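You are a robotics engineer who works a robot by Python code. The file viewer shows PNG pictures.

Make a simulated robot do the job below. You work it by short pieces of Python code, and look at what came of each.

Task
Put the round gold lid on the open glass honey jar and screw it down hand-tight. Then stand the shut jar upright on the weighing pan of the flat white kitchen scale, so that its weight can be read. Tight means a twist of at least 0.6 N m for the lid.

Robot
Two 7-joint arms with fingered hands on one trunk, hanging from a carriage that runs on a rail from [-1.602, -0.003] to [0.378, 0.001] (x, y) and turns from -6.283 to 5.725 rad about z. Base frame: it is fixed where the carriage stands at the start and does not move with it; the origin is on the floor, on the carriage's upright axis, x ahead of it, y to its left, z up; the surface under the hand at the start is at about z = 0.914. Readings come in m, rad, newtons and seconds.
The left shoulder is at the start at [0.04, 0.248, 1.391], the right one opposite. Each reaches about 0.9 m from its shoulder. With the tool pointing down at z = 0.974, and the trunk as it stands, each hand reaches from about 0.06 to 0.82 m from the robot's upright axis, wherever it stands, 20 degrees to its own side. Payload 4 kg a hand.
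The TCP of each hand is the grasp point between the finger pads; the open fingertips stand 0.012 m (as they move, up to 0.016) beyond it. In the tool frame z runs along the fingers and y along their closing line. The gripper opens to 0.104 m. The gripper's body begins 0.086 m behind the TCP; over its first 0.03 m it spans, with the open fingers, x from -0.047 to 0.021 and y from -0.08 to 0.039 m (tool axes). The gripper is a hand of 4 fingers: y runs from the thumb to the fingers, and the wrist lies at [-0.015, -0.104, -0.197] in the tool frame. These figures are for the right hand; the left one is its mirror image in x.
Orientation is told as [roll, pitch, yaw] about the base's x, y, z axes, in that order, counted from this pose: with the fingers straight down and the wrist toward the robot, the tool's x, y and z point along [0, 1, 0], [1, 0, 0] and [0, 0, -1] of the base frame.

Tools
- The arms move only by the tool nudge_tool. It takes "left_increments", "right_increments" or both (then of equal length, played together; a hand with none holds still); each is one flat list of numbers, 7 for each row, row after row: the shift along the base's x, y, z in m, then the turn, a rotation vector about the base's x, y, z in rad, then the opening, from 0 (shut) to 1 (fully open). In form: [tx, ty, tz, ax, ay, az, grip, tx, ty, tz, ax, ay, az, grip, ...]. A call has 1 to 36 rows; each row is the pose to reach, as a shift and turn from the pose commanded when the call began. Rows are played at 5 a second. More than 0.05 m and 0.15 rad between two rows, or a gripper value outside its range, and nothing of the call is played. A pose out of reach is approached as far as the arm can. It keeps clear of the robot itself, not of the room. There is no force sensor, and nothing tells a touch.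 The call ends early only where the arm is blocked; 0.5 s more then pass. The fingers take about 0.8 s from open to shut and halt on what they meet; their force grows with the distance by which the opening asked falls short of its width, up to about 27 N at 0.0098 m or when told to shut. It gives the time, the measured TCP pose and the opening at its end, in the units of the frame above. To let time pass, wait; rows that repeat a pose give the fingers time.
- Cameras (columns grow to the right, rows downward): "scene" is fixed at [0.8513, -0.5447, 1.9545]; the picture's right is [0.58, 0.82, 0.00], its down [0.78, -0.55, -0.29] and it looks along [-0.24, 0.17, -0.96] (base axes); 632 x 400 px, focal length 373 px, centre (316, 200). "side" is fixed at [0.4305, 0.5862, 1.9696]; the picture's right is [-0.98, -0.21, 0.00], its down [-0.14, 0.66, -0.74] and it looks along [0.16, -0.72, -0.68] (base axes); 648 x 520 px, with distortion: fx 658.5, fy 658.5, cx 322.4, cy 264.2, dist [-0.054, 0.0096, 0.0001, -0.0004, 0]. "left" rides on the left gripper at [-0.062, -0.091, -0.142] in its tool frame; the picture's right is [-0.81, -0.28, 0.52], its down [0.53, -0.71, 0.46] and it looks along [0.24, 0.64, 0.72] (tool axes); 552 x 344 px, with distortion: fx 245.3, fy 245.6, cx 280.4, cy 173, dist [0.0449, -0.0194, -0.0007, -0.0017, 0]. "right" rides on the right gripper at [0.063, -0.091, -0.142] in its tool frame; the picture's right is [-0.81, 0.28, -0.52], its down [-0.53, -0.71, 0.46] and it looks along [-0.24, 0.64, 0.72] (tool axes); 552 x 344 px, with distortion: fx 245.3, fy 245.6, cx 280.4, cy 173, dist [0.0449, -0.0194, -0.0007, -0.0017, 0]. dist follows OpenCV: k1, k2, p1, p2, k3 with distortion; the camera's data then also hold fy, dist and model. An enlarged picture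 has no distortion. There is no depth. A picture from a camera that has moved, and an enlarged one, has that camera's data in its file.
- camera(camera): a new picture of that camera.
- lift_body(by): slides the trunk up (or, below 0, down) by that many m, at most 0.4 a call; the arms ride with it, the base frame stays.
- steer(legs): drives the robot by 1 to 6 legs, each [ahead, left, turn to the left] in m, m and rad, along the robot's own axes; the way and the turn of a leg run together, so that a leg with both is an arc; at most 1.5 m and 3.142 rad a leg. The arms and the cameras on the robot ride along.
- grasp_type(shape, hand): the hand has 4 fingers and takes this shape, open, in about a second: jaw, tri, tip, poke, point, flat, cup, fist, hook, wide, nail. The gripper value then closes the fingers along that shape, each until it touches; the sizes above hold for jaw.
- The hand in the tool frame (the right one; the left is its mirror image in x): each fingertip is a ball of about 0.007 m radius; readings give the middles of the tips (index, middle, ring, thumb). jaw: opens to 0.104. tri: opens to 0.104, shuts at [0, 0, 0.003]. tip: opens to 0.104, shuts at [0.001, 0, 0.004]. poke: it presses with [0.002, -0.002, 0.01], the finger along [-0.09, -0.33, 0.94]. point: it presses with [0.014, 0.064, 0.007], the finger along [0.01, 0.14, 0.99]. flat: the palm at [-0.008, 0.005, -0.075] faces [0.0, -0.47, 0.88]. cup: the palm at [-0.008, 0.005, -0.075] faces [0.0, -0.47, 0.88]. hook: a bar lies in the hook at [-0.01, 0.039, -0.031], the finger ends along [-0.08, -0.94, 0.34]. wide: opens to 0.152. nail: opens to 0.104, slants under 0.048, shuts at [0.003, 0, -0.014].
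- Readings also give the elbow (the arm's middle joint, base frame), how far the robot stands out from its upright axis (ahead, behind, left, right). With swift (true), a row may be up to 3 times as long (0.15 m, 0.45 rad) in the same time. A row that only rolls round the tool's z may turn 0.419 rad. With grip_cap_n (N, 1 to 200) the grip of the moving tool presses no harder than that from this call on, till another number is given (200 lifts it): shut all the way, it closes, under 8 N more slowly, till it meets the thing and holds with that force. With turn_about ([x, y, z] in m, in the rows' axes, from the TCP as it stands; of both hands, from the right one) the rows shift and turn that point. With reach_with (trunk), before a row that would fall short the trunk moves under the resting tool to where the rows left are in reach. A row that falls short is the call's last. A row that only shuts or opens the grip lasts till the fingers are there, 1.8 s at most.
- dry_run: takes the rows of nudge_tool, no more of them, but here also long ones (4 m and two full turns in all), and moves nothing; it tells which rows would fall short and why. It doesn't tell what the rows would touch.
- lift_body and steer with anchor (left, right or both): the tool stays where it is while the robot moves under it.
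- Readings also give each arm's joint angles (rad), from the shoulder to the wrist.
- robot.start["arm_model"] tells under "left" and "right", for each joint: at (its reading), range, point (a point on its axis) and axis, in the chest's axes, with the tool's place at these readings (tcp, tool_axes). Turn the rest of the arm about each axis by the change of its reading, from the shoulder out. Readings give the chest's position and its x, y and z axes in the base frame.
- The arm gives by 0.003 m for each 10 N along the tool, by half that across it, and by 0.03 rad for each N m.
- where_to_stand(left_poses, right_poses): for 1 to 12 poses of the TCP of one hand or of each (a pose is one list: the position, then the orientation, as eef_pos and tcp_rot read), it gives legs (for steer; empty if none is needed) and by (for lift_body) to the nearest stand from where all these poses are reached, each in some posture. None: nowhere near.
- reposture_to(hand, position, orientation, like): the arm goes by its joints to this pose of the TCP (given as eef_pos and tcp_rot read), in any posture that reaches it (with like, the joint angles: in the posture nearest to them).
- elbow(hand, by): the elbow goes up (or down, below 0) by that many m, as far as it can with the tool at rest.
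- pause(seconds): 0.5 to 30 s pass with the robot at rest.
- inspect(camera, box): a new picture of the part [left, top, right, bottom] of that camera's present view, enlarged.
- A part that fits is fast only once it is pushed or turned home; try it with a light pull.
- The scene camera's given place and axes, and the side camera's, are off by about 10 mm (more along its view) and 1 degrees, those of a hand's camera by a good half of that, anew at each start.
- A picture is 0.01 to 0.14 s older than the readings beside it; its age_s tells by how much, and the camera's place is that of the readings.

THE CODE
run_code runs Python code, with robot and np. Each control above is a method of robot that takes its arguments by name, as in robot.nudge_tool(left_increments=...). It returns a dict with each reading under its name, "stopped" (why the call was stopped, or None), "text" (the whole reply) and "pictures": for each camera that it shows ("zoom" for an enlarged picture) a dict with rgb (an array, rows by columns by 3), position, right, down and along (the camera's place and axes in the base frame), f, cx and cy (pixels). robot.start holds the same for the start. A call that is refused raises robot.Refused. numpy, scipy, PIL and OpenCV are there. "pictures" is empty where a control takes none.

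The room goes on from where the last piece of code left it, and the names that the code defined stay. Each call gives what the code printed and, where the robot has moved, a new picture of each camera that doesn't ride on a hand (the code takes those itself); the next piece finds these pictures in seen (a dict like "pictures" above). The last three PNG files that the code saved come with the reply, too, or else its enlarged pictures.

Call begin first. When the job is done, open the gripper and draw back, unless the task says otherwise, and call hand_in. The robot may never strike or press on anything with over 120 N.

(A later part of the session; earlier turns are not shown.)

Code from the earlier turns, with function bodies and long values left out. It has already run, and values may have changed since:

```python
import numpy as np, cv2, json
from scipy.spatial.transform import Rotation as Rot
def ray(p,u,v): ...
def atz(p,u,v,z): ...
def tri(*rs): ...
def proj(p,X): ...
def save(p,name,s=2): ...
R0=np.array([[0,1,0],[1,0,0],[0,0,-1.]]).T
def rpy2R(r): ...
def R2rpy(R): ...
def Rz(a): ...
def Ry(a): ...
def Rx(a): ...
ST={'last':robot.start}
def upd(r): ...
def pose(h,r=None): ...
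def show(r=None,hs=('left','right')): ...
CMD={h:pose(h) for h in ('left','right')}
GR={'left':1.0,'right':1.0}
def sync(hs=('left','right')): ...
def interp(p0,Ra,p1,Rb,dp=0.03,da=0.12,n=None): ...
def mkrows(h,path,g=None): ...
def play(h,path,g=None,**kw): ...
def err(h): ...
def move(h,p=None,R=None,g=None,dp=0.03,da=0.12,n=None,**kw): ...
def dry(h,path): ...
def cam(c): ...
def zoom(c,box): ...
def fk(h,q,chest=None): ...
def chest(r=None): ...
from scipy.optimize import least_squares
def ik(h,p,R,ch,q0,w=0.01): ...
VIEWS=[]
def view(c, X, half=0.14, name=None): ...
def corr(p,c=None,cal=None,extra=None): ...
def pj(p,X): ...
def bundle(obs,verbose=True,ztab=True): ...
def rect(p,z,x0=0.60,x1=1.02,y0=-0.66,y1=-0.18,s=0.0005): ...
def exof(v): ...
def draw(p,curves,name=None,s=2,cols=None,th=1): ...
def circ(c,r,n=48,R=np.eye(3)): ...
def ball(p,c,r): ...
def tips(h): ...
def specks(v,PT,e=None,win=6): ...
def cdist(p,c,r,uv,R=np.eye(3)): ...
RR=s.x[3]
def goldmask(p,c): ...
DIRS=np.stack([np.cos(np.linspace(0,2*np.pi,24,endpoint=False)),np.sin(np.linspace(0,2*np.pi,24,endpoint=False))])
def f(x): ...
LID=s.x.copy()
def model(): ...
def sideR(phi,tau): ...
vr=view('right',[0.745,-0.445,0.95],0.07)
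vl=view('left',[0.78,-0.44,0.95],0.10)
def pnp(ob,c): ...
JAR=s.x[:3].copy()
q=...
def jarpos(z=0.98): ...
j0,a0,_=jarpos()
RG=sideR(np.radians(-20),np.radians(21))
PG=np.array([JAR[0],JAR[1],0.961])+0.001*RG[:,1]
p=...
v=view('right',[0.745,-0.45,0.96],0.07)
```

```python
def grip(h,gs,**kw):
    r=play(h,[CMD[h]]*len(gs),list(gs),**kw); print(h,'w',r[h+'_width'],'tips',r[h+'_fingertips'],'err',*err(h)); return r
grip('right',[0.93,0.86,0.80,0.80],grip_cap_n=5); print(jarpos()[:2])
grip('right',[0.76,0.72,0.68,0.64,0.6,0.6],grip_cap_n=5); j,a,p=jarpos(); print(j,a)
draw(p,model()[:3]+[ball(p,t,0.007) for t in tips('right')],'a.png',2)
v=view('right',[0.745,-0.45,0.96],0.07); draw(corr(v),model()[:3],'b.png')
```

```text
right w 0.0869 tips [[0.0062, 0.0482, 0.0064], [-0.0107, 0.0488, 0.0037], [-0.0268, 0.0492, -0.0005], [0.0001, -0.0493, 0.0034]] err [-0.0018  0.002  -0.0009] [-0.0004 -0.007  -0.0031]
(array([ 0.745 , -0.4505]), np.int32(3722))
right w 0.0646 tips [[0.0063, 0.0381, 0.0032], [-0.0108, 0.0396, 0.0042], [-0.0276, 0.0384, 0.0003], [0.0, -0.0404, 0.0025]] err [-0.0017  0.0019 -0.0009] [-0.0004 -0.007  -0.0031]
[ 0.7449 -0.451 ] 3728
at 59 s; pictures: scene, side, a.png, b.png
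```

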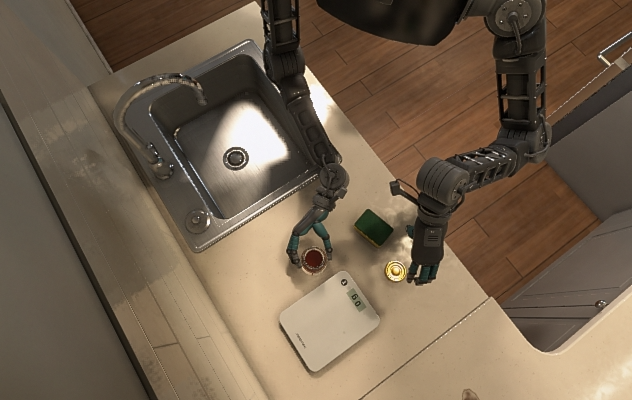

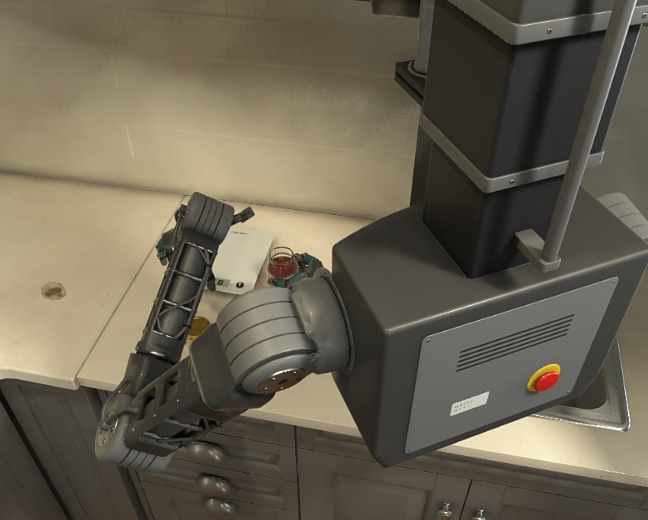

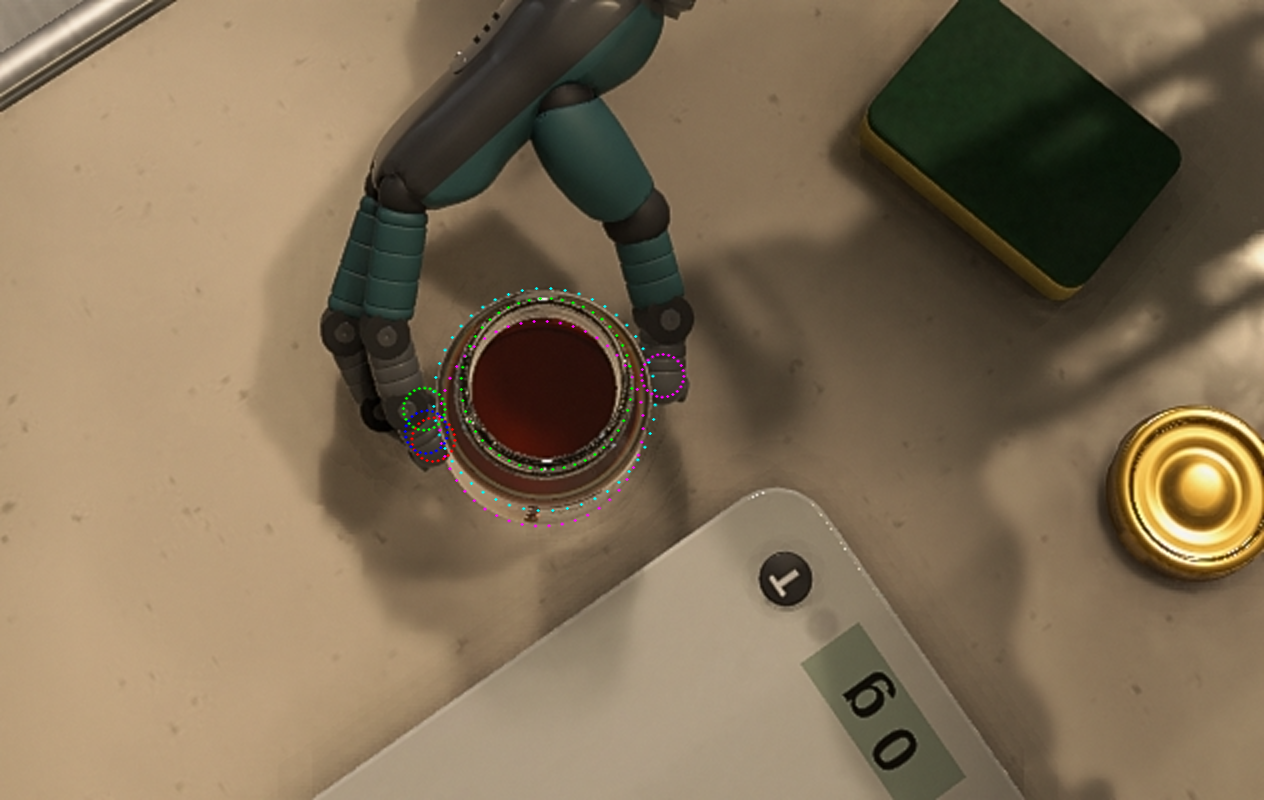

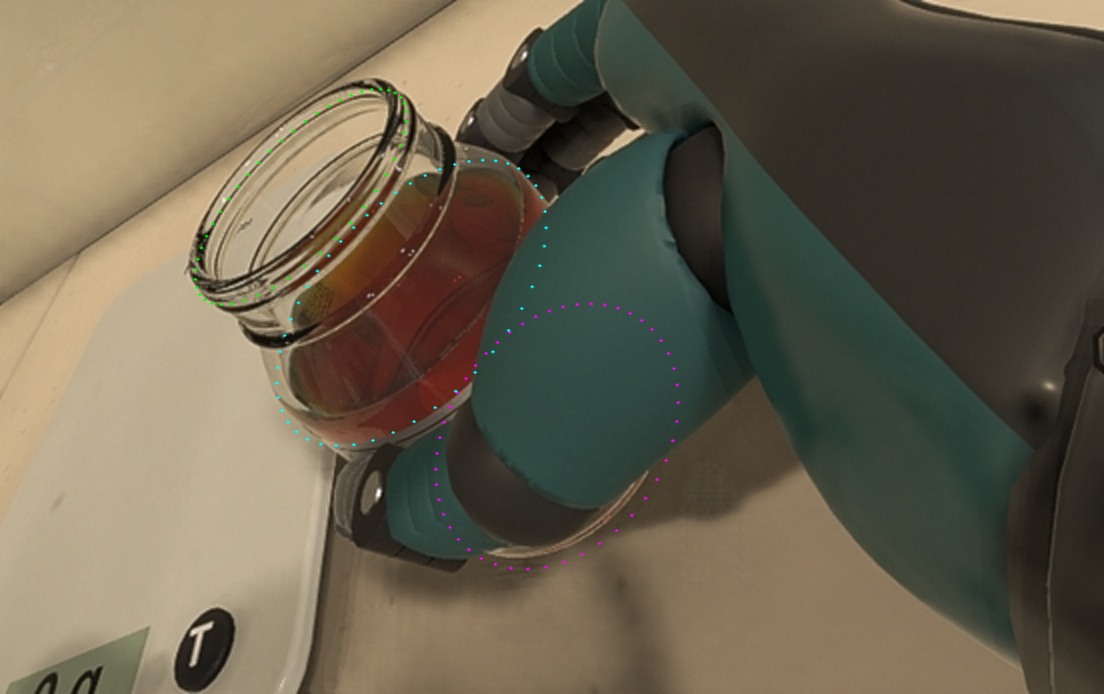

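```python
for cap in (12,20,200):
    grip('right',[0.4,0.0,0.0],grip_cap_n=cap); j,a,p=jarpos(); print(cap,j,a)
    if np.linalg.norm(j-j0)>0.004: break
draw(p,model()[:3]+[ball(p,t,0.007) for t in tips('right')],'a.png',2)
v=view('right',[0.745,-0.45,0.96],0.07); draw(corr(v),model()[:3],'b.png')
r=upd(robot.grasp_type(shape='tri',hand='left')); print(r['left_fingertips'],r['left_width'],r['left_shape']); show()
```

```text
right w 0.0613 tips [[0.0054, 0.0381, 0.0034], [-0.0108, 0.0393, 0.0041], [-0.0276, 0.0384, 0.0003], [0.0006, -0.0391, 0.0027]] err [-0.0016  0.002  -0.0011] [-0.0014 -0.0067 -0.0031]
12 [ 0.7448 -0.451 ] 3734
right w 0.0596 tips [[0.0054, 0.0381, 0.0034], [-0.0108, 0.0393, 0.0041], [-0.0278, 0.0379, 0.0007], [0.0006, -0.0391, 0.0027]] err [-0.0018  0.0019 -0.0009] [-0.0042 -0.0056 -0.0051]
20 [ 0.7448 -0.451 ] 3739
right w 0.0556 tips [[0.0044, 0.0383, 0.0046], [-0.0107, 0.0382, 0.0043], [-0.027, 0.0382, 0.0002], [-0.0005, -0.038, 0.0026]] err [-0.0017  0.0021 -0.0008] [-0.0042 -0.0056 -0.0051]
200 [ 0.7448 -0.4509] 3738
[[-0.0073, 0.0586, 0.0031], [0.009, 0.0594, 0.0044], [0.0247, -0.0078, -0.0503], [-0.0001, -0.0589, 0.0019]] 0.1021 tri
left pos [0.8698, -0.2709, 1.0999] rot [0.0, -0.001, -0.603] w 0.1021 elbow [0.8096, 0.1153, 1.1352] q [0.298, 0.625, -0.351, 2.173, 0.237, -1.74, 0.888]
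right pos [0.742, -0.4482, 0.9602] rot [1.211, -0.002, -1.925] w 0.0554 elbow [0.2592, -0.2207, 1.074] q [0.199, -0.03, -0.831, 1.34, -1.131, -0.867, 2.77]
clock 61.9 robot [0.3707, -0.001, -0.988] chest [0.3696, 0.0008, 1.3861]
at 62 s; pictures: scene, side, a.png, b.png
```

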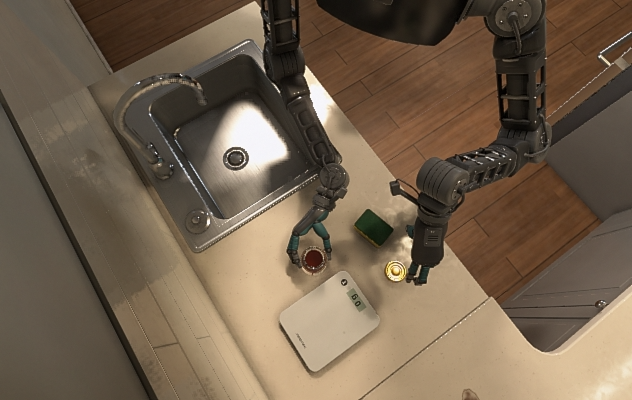

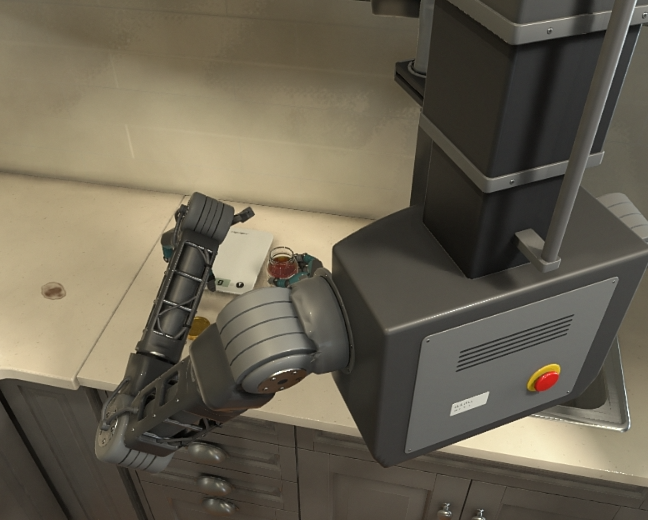

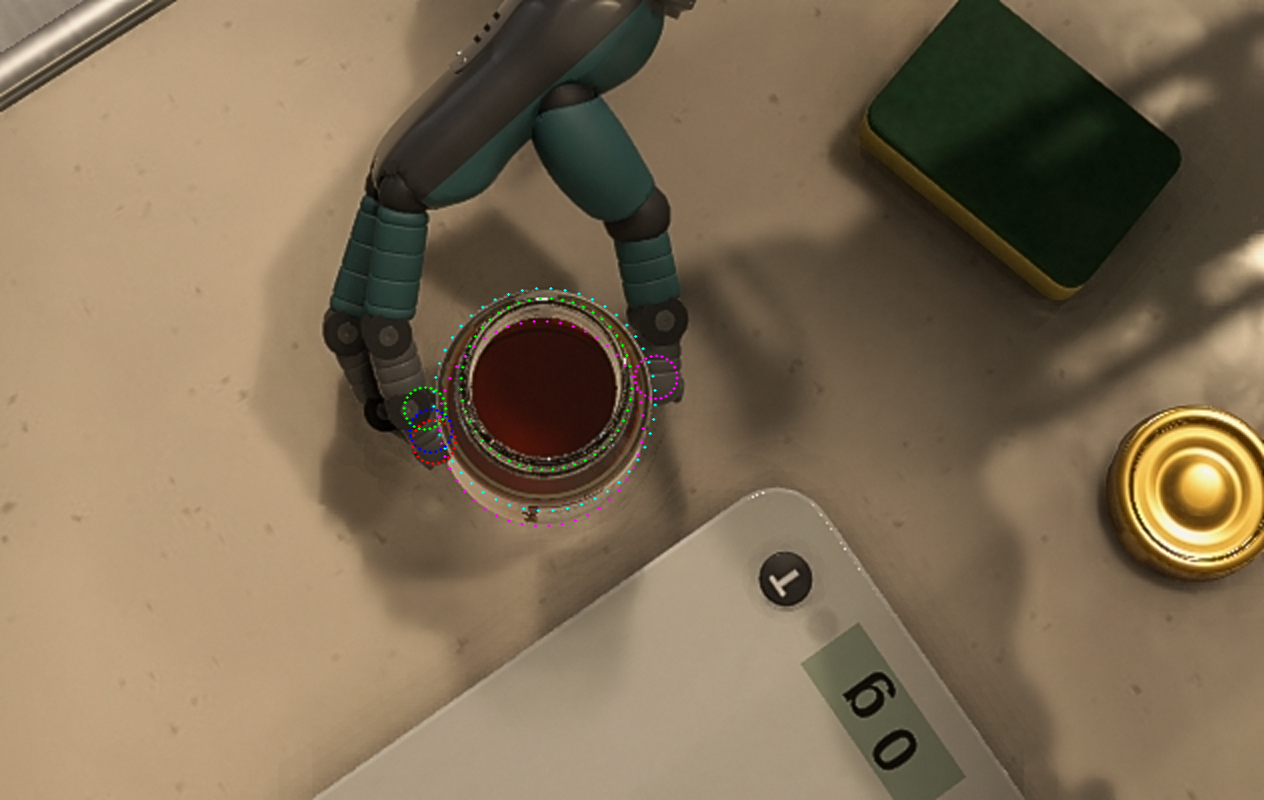

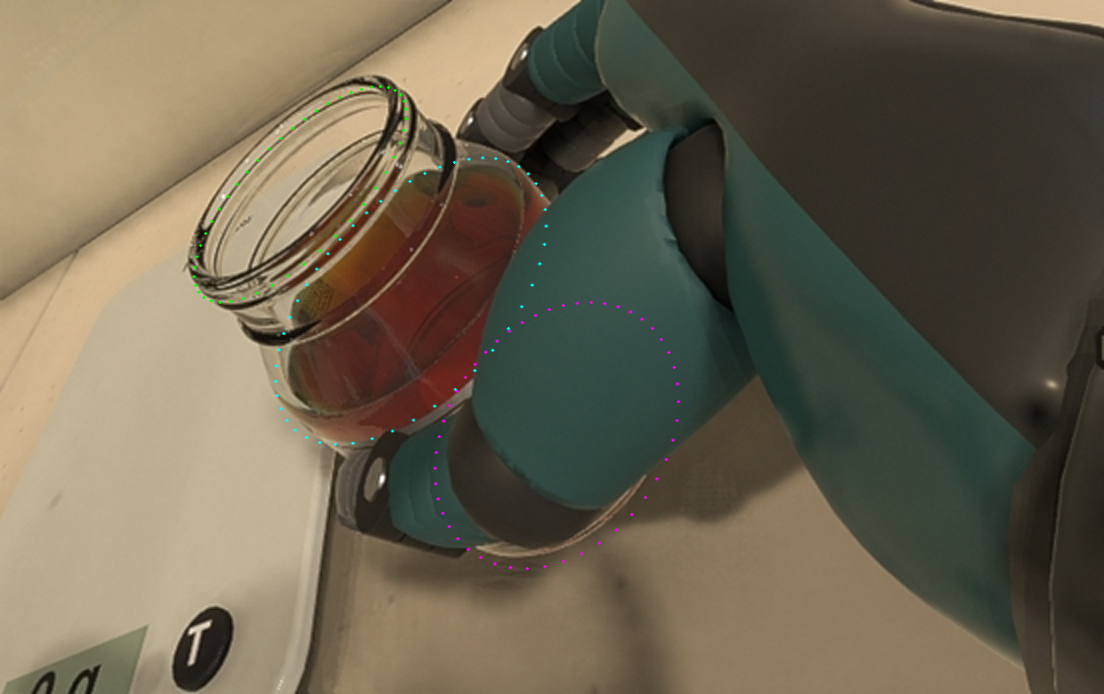

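```python
GR['left']=1.0
RL=Rz(-1.0)@R0
move('left',[LID[0],LID[1],0.99],RL,g=0.78,dp=0.02); print(ST['last']['left_fingertips'])
move('left',[LID[0],LID[1],0.955],RL,dp=0.01); print(tips('left'))
v=view('left',[LID[0],LID[1],0.93],0.07); vc=corr(v)
draw(vc,model()[3:]+[ball(vc,t,0.007) for t in tips('left')],'a.png')
p=dict(zoom('scene',[350,225,440,315])); p['cam']='scene'; p=corr(p)
draw(p,model()[3:]+[ball(p,t,0.007) for t in tips('left')],'b.png',2)
```

```text
left -> [0.889, -0.2787, 0.9916] [0.004, 0.004, -0.994] w 0.0797 err [0.0007 0.0003 0.0016] [ 0.0055 -0.0012  0.006 ]
[[-0.008, 0.0467, 0.0033], [0.0095, 0.0479, 0.004], [0.0254, -0.0072, -0.055], [0.0009, -0.0487, 0.0025]]
left -> [0.8899, -0.2779, 0.9562] [0.004, 0.005, -1.002] w 0.0797 err [0.0016 0.0011 0.0012] [ 0.0064 -0.0007 -0.002 ]
[[ 0.9083 -0.3215  0.9526]
 [ 0.9237 -0.3131  0.952 ]
 [ 0.9074 -0.2585  1.0113]
 [ 0.8644 -0.2364  0.9539]]
at 65 s; pictures: scene, side, a.png, b.png
```

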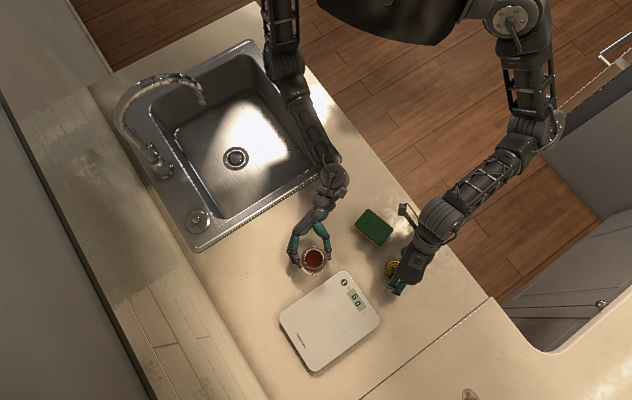

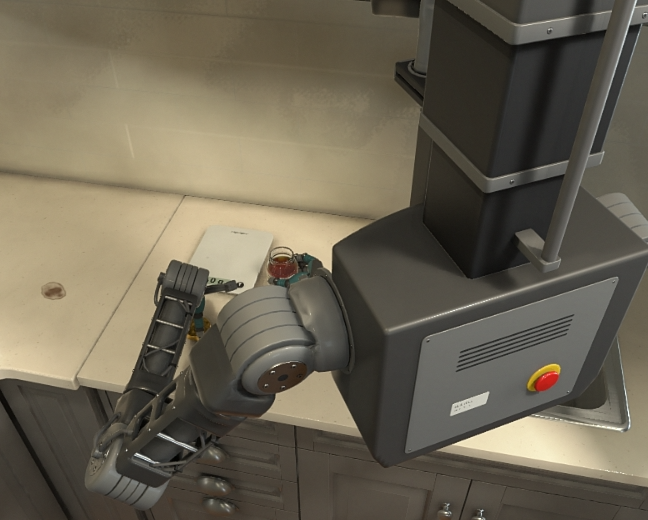

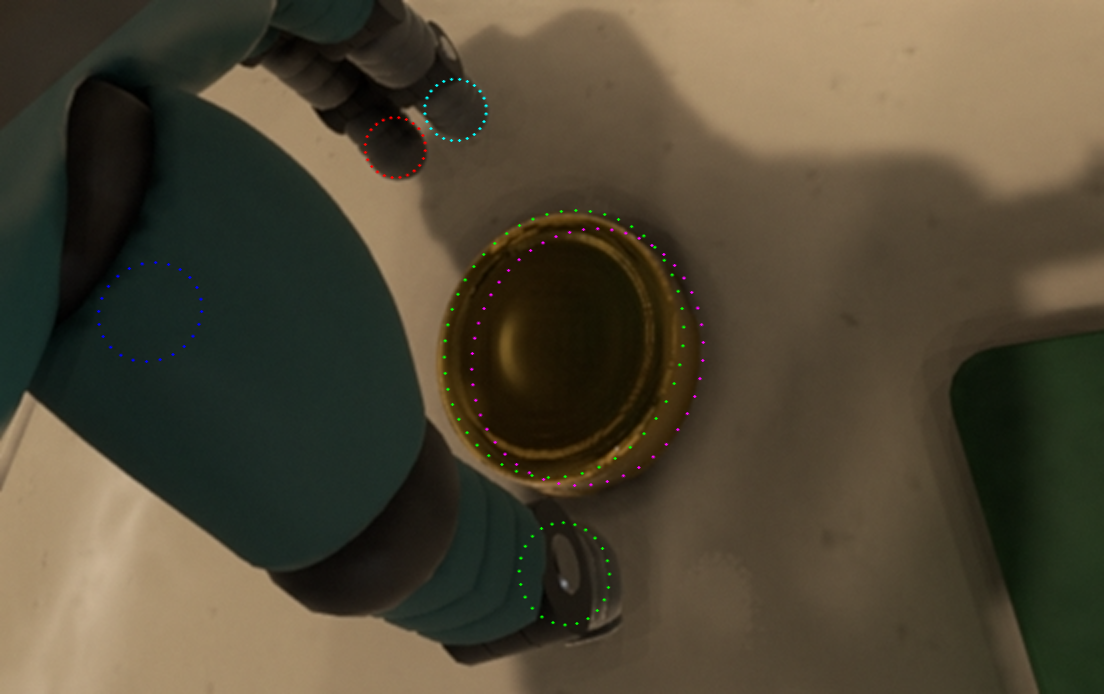

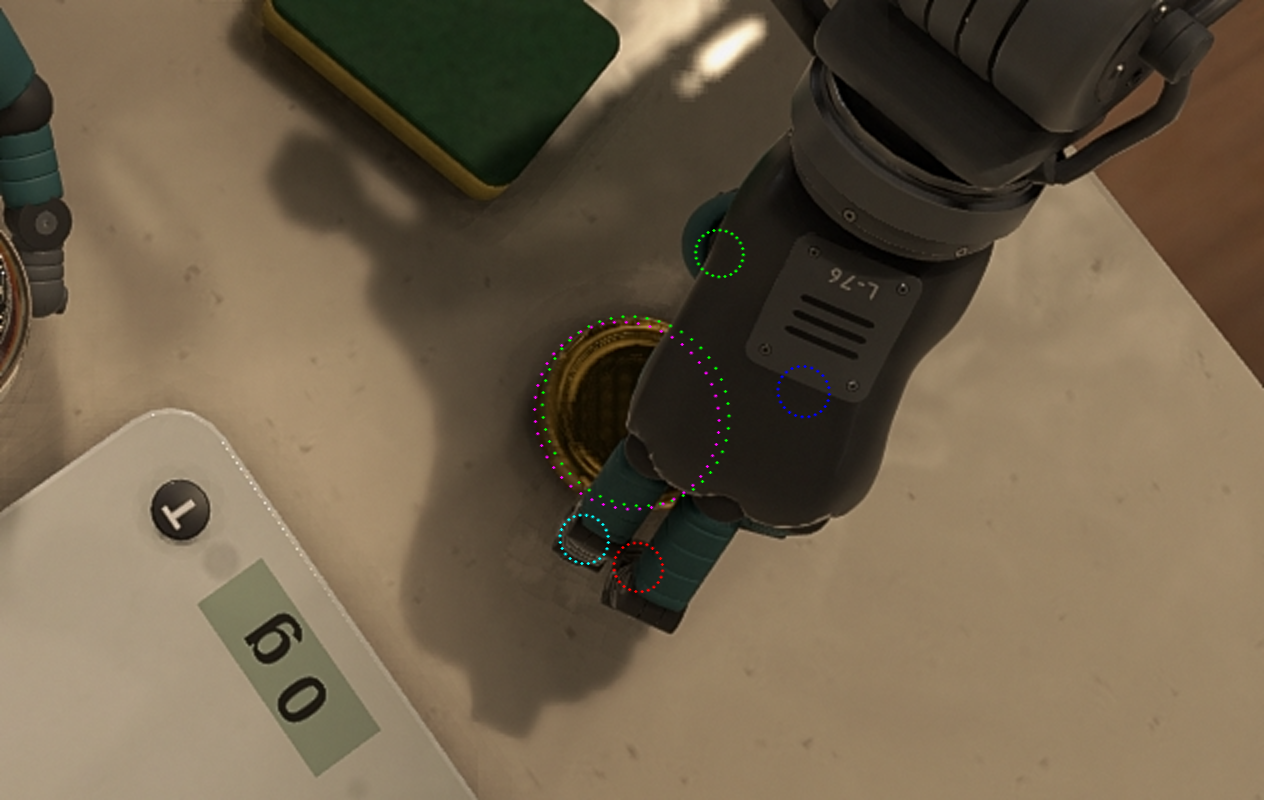

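```python
CV=[corr(v_,extra=exof(v_)) for v_ in VIEWS]
def outline(p,pts): return np.array(pts)/2.
sup={i:(goldmask(CV[i],np.array([0.89,-0.28,0.928]))@DIRS).max(0)+0.3 for i in (0,3,6,10,14)}
def f(x):
    pts=np.r_[circ([x[0],x[1],x[2]],x[3],180),circ([x[0],x[1],0.914],x[3],180)]
    return np.concatenate([(pj(CV[i],pts)@DIRS).max(0)-sup[i] for i in sup])
s=least_squares(f,[0.89,-0.28,0.928,0.028],x_scale=1e-3,loss='soft_l1'); print('lid',s.x,s.fun.std()); LID=s.x.copy()
move('left',[LID[0]-0.0005,LID[1]-0.0003,0.935],RL,g=0.74,dp=0.005); print(tips('left'))
move('left',[LID[0]-0.0005,LID[1]-0.0003,0.929],RL,dp=0.002); print(tips('left'))
move('left',[LID[0]-0.0005,LID[1]-0.0003,0.9265],RL,dp=0.001); print(tips('left'))
v=view('left',[LID[0],LID[1],0.93],0.055); vc=corr(v)
draw(vc,model()[3:]+[ball(vc,t,0.007) for t in tips('left')],'a.png')
save(v,'b.png')
```

```text
lid [ 0.889  -0.2785  0.9258  0.0286] 0.506947211807153
left -> [0.8888, -0.2791, 0.9364] [0.002, 0.003, -1.002] w 0.0797 err [ 0.0003 -0.0003  0.0014] [ 0.0036 -0.0001 -0.002 ]
[[ 0.9059 -0.322   0.9319]
 [ 0.9204 -0.3124  0.9325]
 [ 0.9052 -0.2595  0.9921]
 [ 0.8638 -0.2408  0.9331]]
left -> [0.8886, -0.2793, 0.9298] [0.004, 0.003, -1.002] w 0.0797 err [ 0.0001 -0.0005  0.0008] [ 0.0047 -0.0017 -0.002 ]
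[[ 0.9057 -0.3222  0.9253]
 [ 0.9202 -0.3126  0.9259]
 [ 0.9049 -0.2598  0.9855]
 [ 0.8637 -0.241   0.9265]]
left -> [0.8891, -0.2801, 0.9282] [0.002, 0.003, -1.002] w 0.0797 err [ 0.0006 -0.0013  0.0017] [ 0.0036 -0.0001 -0.002 ]
[[ 0.9062 -0.323   0.9237]
 [ 0.9207 -0.3134  0.9243]
 [ 0.9055 -0.2605  0.9839]
 [ 0.8641 -0.2418  0.9249]]
at 68 s; pictures: scene, side, a.png, b.png
```

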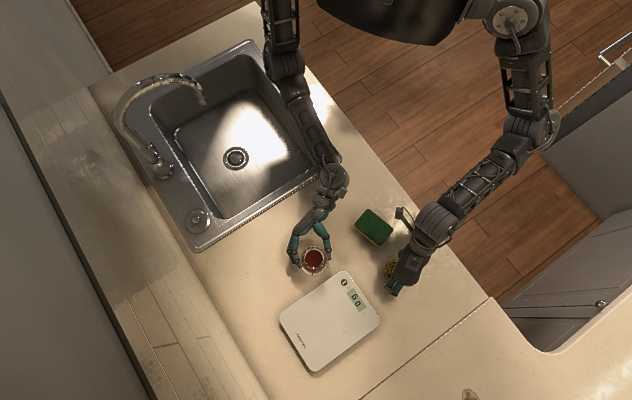

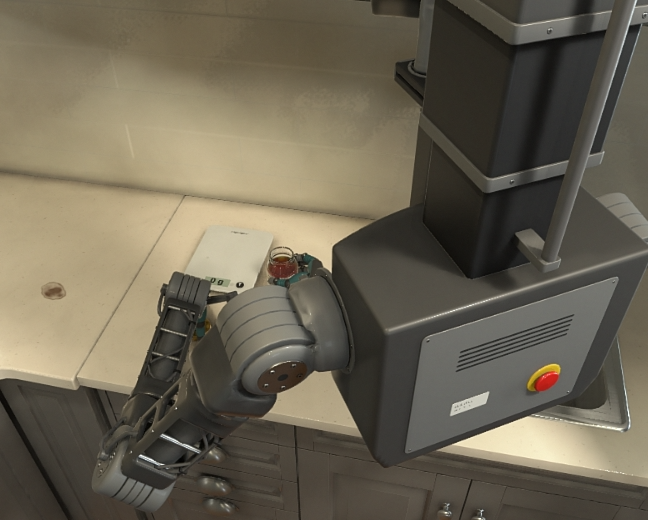

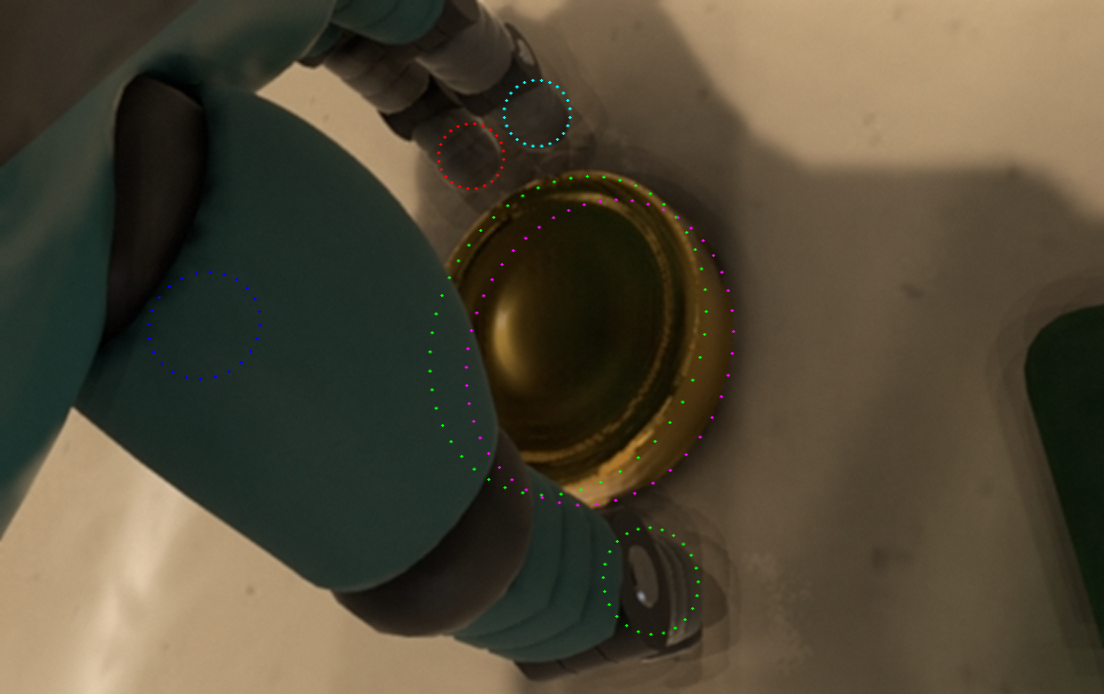

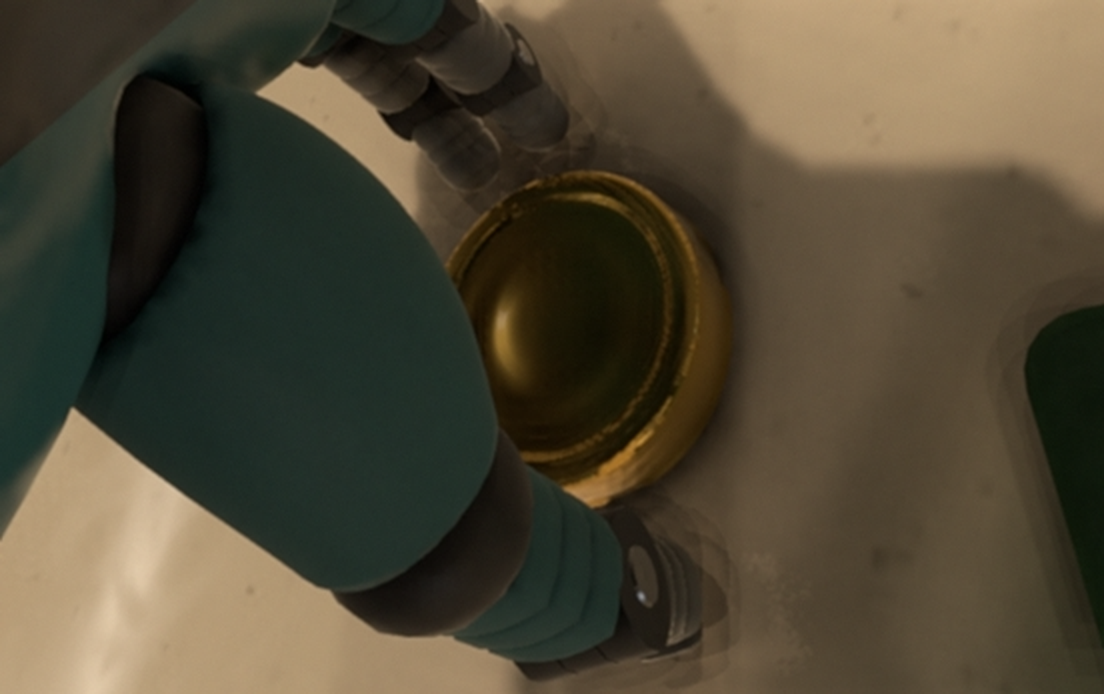

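```python
move('left',[LID[0]-0.0005,LID[1]+0.0002,0.9245],RL,dp=0.001); print(tips('left'))
grip('left',[0.68,0.62,0.56,0.5,0.45,0.45],grip_cap_n=5); print(tips('left'))
grip('left',[0.3,0,0],grip_cap_n=10); print(tips('left'))
v=view('left',[LID[0],LID[1],0.93],0.055); vc=corr(v)
draw(vc,model()[3:]+[ball(vc,t,0.007) for t in tips('left')],'a.png')
```

```text
left -> [0.889, -0.2786, 0.9253] [0.003, -0.001, -1.0] w 0.0797 err [ 0.0005 -0.0003  0.0008] [ 0.0008 -0.0031  0.    ]
[[ 0.9062 -0.3215  0.921 ]
 [ 0.9207 -0.3118  0.9216]
 [ 0.9052 -0.2588  0.981 ]
 [ 0.864  -0.2404  0.9219]]
left w 0.054 tips [[-0.0087, 0.0352, 0.0042], [0.0088, 0.0355, 0.0037], [0.025, -0.0052, -0.0641], [-0.0002, -0.0332, 0.0029]] err [ 0.0007 -0.0007  0.0009] [-0.0003 -0.0014  0.    ]
[[ 0.9009 -0.3133  0.9212]
 [ 0.9158 -0.3041  0.9217]
 [ 0.9073 -0.2611  0.9895]
 [ 0.8711 -0.2512  0.9225]]
left w 0.0526 tips [[-0.009, 0.0336, 0.0041], [0.0078, 0.0347, 0.0039], [0.0253, -0.0036, -0.065], [-0.0002, -0.033, 0.0028]] err [ 0.0006 -0.0006  0.0006] [ 0.0005 -0.0008 -0.    ]
[[ 0.8997 -0.312   0.921 ]
 [ 0.9144 -0.3039  0.9212]
 [ 0.9084 -0.2622  0.9901]
 [ 0.8711 -0.2512  0.9223]]
at 72 s; pictures: scene, side, a.png
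```

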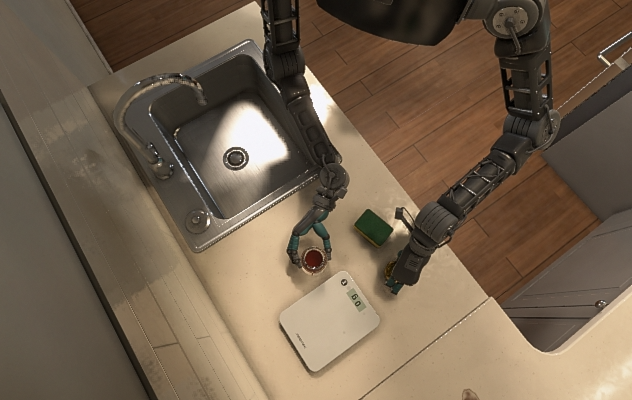

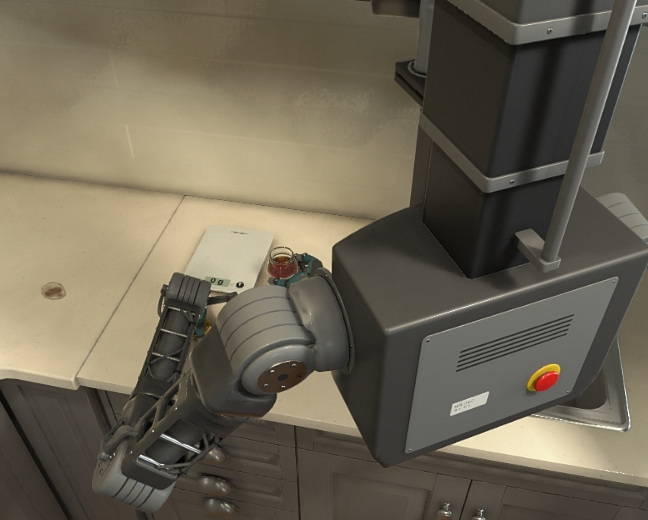

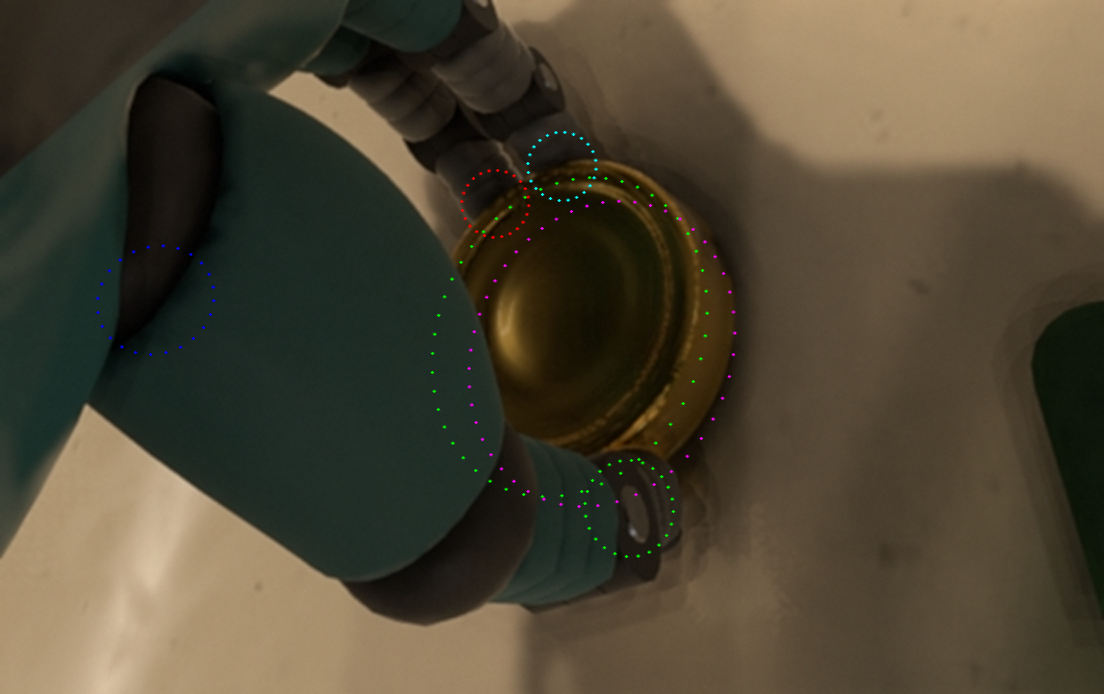

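```python
GP=pose('left')
move('left',[LID[0]-0.0005,LID[1]+0.0002,0.955],RL,dp=0.006); print(ST['last']['left_fingertips'])
move('left',[LID[0]-0.0005,LID[1]+0.0002,1.05],RL,dp=0.02); print(ST['last']['left_fingertips'])
LIDT=np.array([0.0,0.001,0.0])  # lid top centre in tool frame (first guess)
def lidmodel(h='left',t=None,tilt=(0,0),H=0.0125,r=0.0286):
    p,R=pose(h); t=LIDT if t is None else t
    Rl=R@Rot.from_rotvec([tilt[0],tilt[1],0]).as_matrix(); c=p+R@t
    return [circ(c,r,48,Rl),circ(c+Rl[:,2]*H,r,48,Rl)]
v=view('left',pose('left')[0],0.05); vc=corr(v)
draw(vc,lidmodel()+[ball(vc,t,0.007) for t in tips('left')],'a.png')
save(cam('right'),'b.png')
```

```text
left -> [0.8873, -0.2794, 0.9561] [0.003, 0.004, -0.999] w 0.0523 err [-0.0012 -0.0011  0.0011] [ 0.005  -0.0004  0.001 ]
[[-0.009, 0.0336, 0.0041], [0.0078, 0.0347, 0.0039], [0.0253, -0.0036, -0.065], [0.0, -0.034, 0.0035]]
left -> [0.89, -0.279, 1.0502] [0.003, 0.004, -0.999] w 0.0523 err [ 0.0015 -0.0007  0.0002] [ 0.005  -0.0004  0.001 ]
[[-0.009, 0.0336, 0.0041], [0.0078, 0.0347, 0.0039], [0.0253, -0.0036, -0.065], [0.0, -0.034, 0.0035]]
at 75 s; pictures: scene, side, a.png, b.png
```

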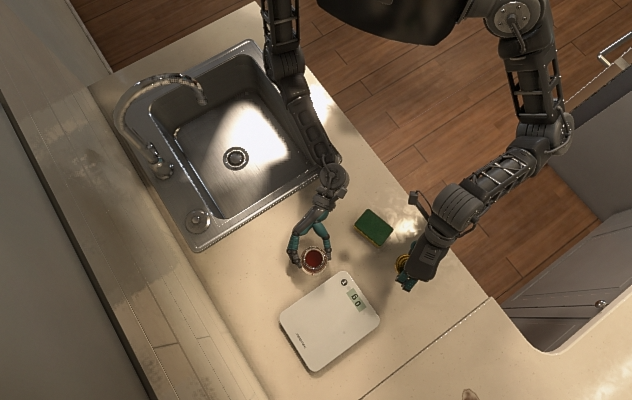

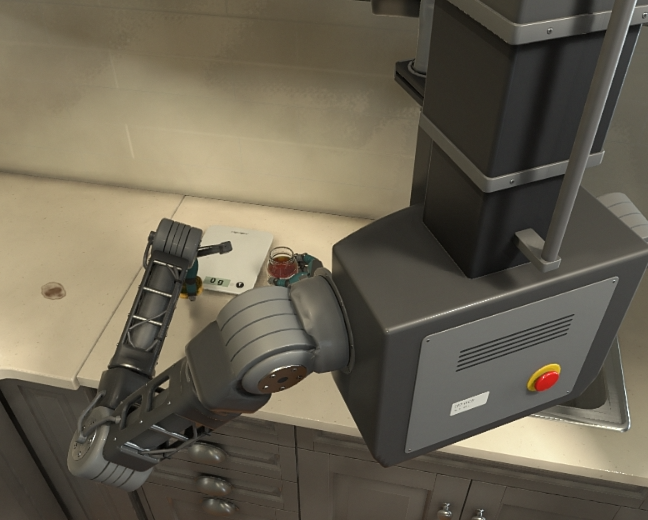

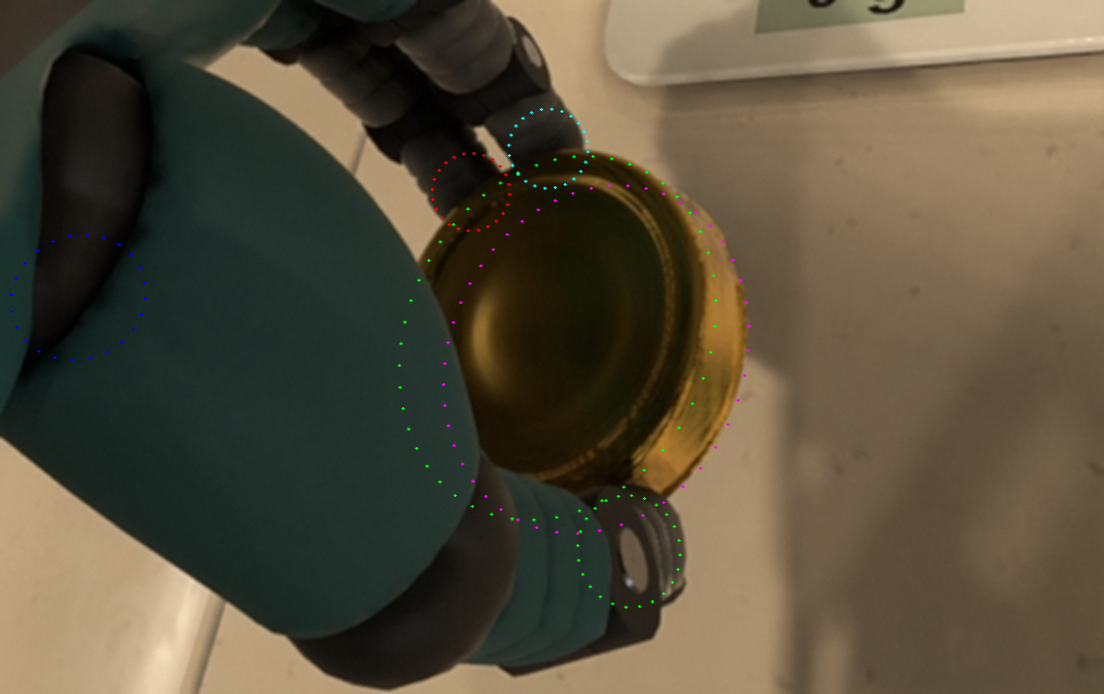

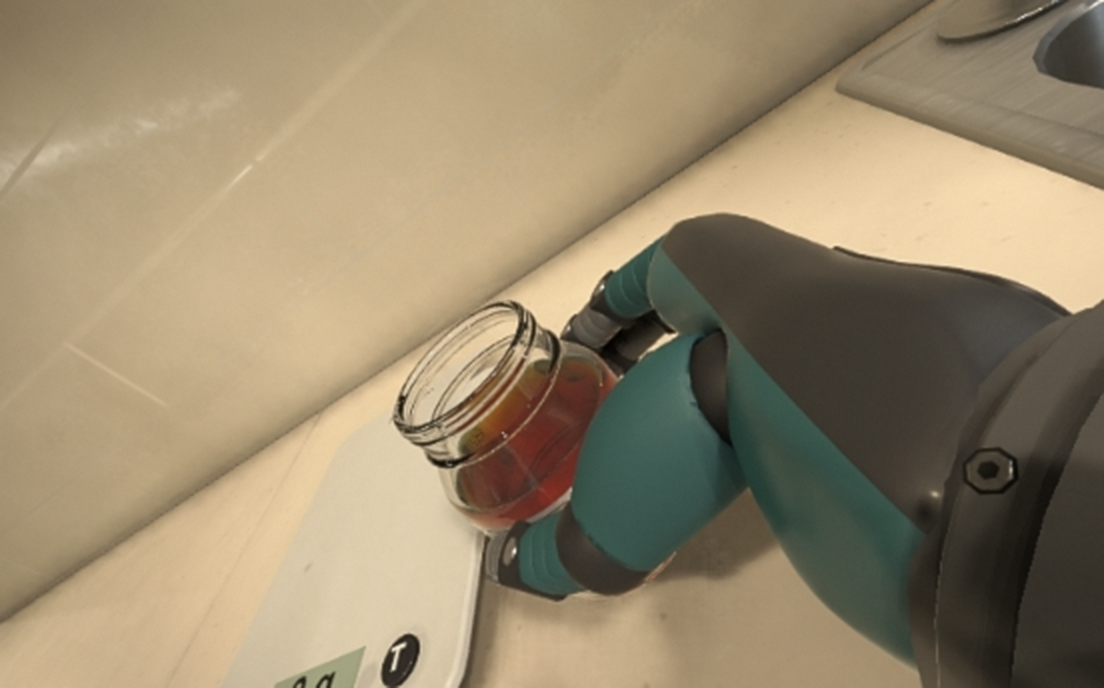

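```python
JAR[:2]+=np.array([-0.0002,-0.0004])
LIDT=np.array([0.0,0.0015,-0.001])
def over(yaw,z,off=(0,0)):
    R=Rz(yaw)@R0; c=np.array([JAR[0]+off[0],JAR[1]+off[1],z]); return c-R@np.array([LIDT[0],LIDT[1],0]),R
p1,R1=over(-0.9,1.06); p2,R2=over(-0.2,1.05)
p0,Ra=CMD['left']
print(dry('left',interp(p0,Ra,p1,R1)+interp(p1,R1,p2,R2)))
move('left',p1,R1,dp=0.02); move('left',p2,R2,da=0.1); show()
def look(tag=''):
    global vl,vr,vlc,vrc
    vl=view('left',[JAR[0],JAR[1],(1.0+pose('left')[0][2])/2],0.055); vlc=corr(vl)
    vr=view('right',[JAR[0],JAR[1],(1.0+pose('left')[0][2])/2],0.055); vrc=corr(vr)
    draw(vlc,lidmodel()+[circ(JAR,RR)],'a.png'); draw(vrc,lidmodel()+[circ(JAR,RR)],'b.png')
look()
```

```text
every row is in reach
left fingertips at the last pose, as now bent (base frame): [[0.774, -0.466, 1.046], [0.777, -0.449, 1.046], [0.743, -0.425, 1.115], [0.709, -0.443, 1.047]]
left -> [0.7427, -0.4485, 1.0628] [0.002, 0.001, -0.897] w 0.0523 err [-0.0003  0.0001  0.0028] [ 0.002  -0.0009  0.003 ]
left -> [0.7422, -0.4498, 1.0508] [0.0, -0.003, -0.199] w 0.0523 err [-0.0002 -0.0004  0.0008] [-0.0006 -0.0029  0.001 ]
left pos [0.7422, -0.4498, 1.0508] rot [0.0, -0.003, -0.199] w 0.0523 elbow [0.7177, -0.0837, 1.1462] q [0.691, 0.056, -0.803, 1.491, -0.143, -1.899, 1.408]
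right pos [0.742, -0.4483, 0.9599] rot [1.211, -0.002, -1.925] w 0.0553 elbow [0.2592, -0.2207, 1.074] q [0.199, -0.031, -0.831, 1.337, -1.131, -0.867, 2.77]
clock 79.9 robot [0.3707, -0.001, -0.988] chest [0.3688, 0.0012, 1.3867]
at 80 s; pictures: scene, side, a.png, b.png
```

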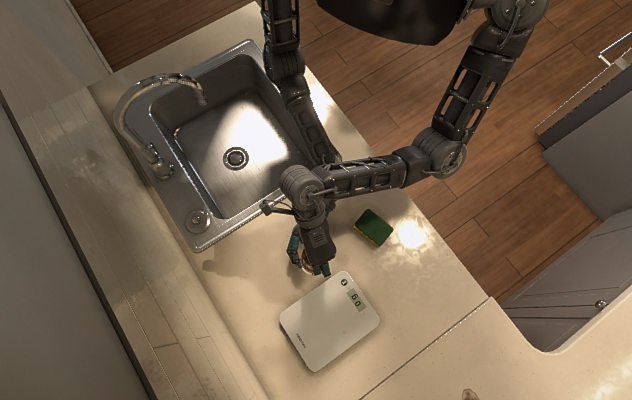

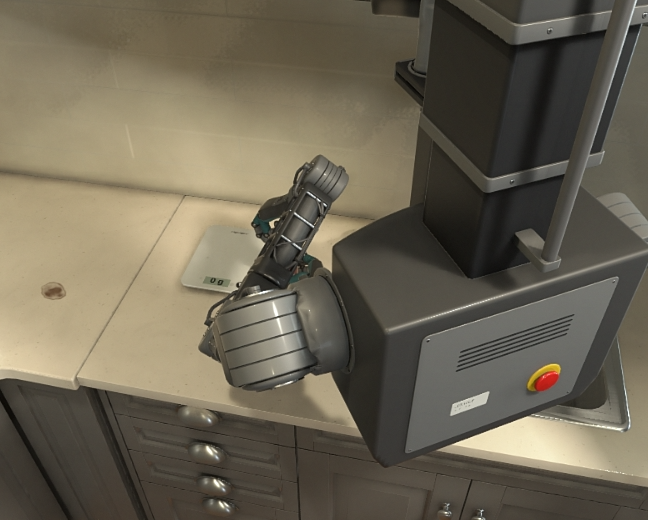

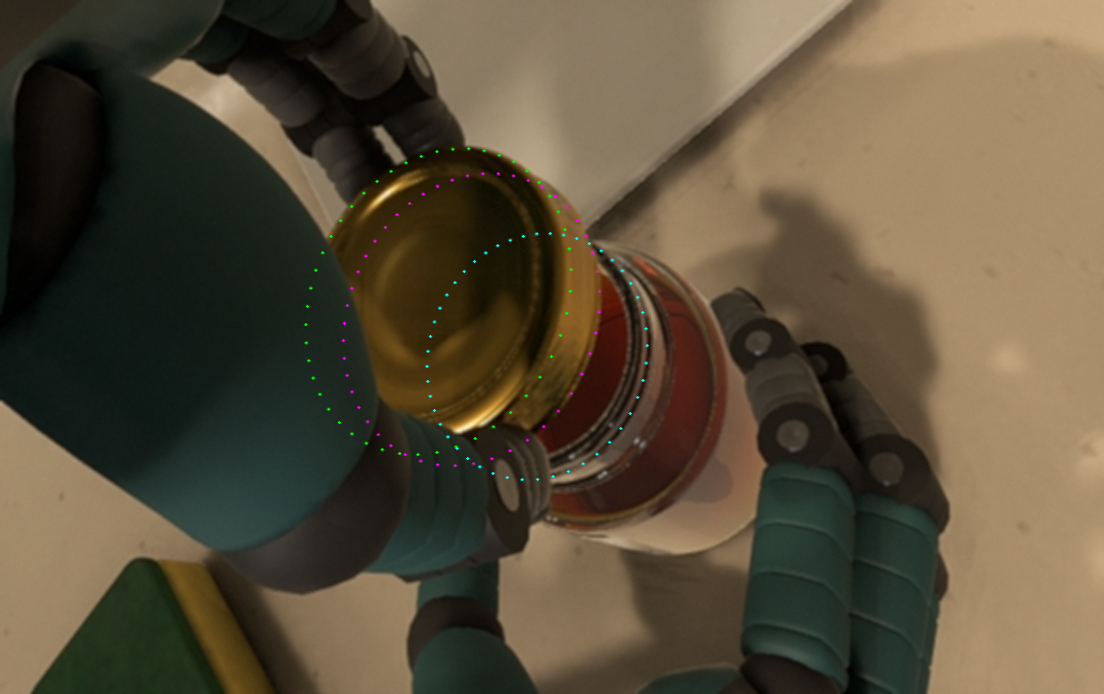

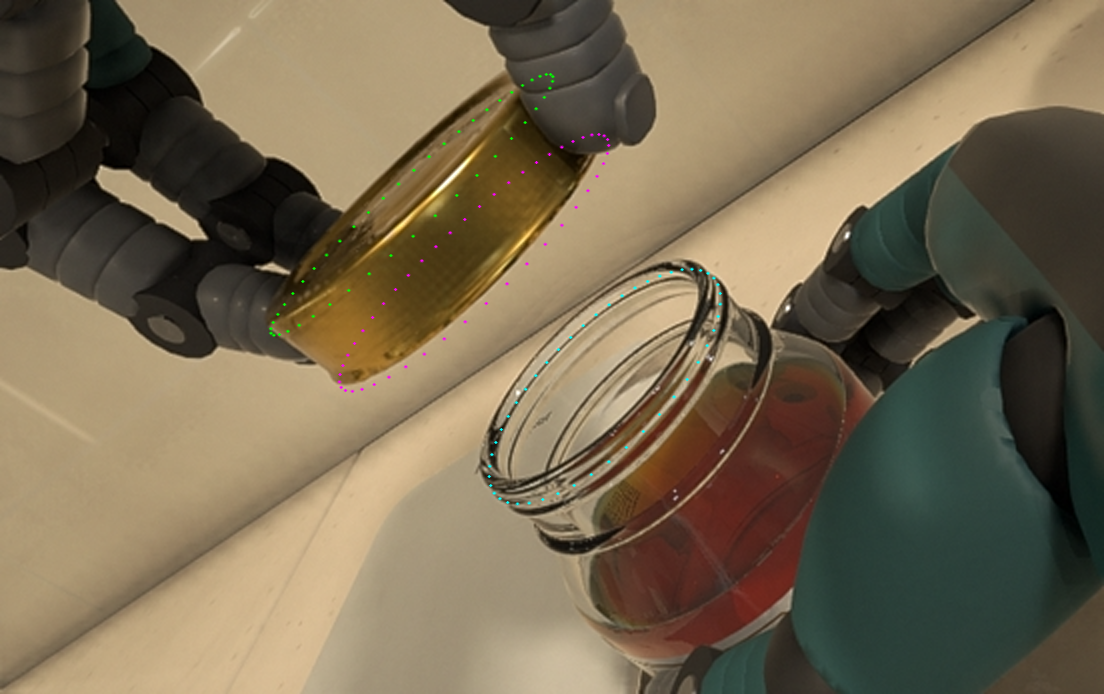

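```python
move('left',*over(-0.2,1.0245),dp=0.006)
look(); save(vr,'c.png')
```

```text
left -> [0.7417, -0.4509, 1.0252] [0.0, -0.003, -0.201] w 0.0523 err [-0.0007 -0.0015  0.0007] [-0.0006 -0.0029 -0.001 ]
at 81 s; pictures: scene, side, a.png, b.png, c.png
```

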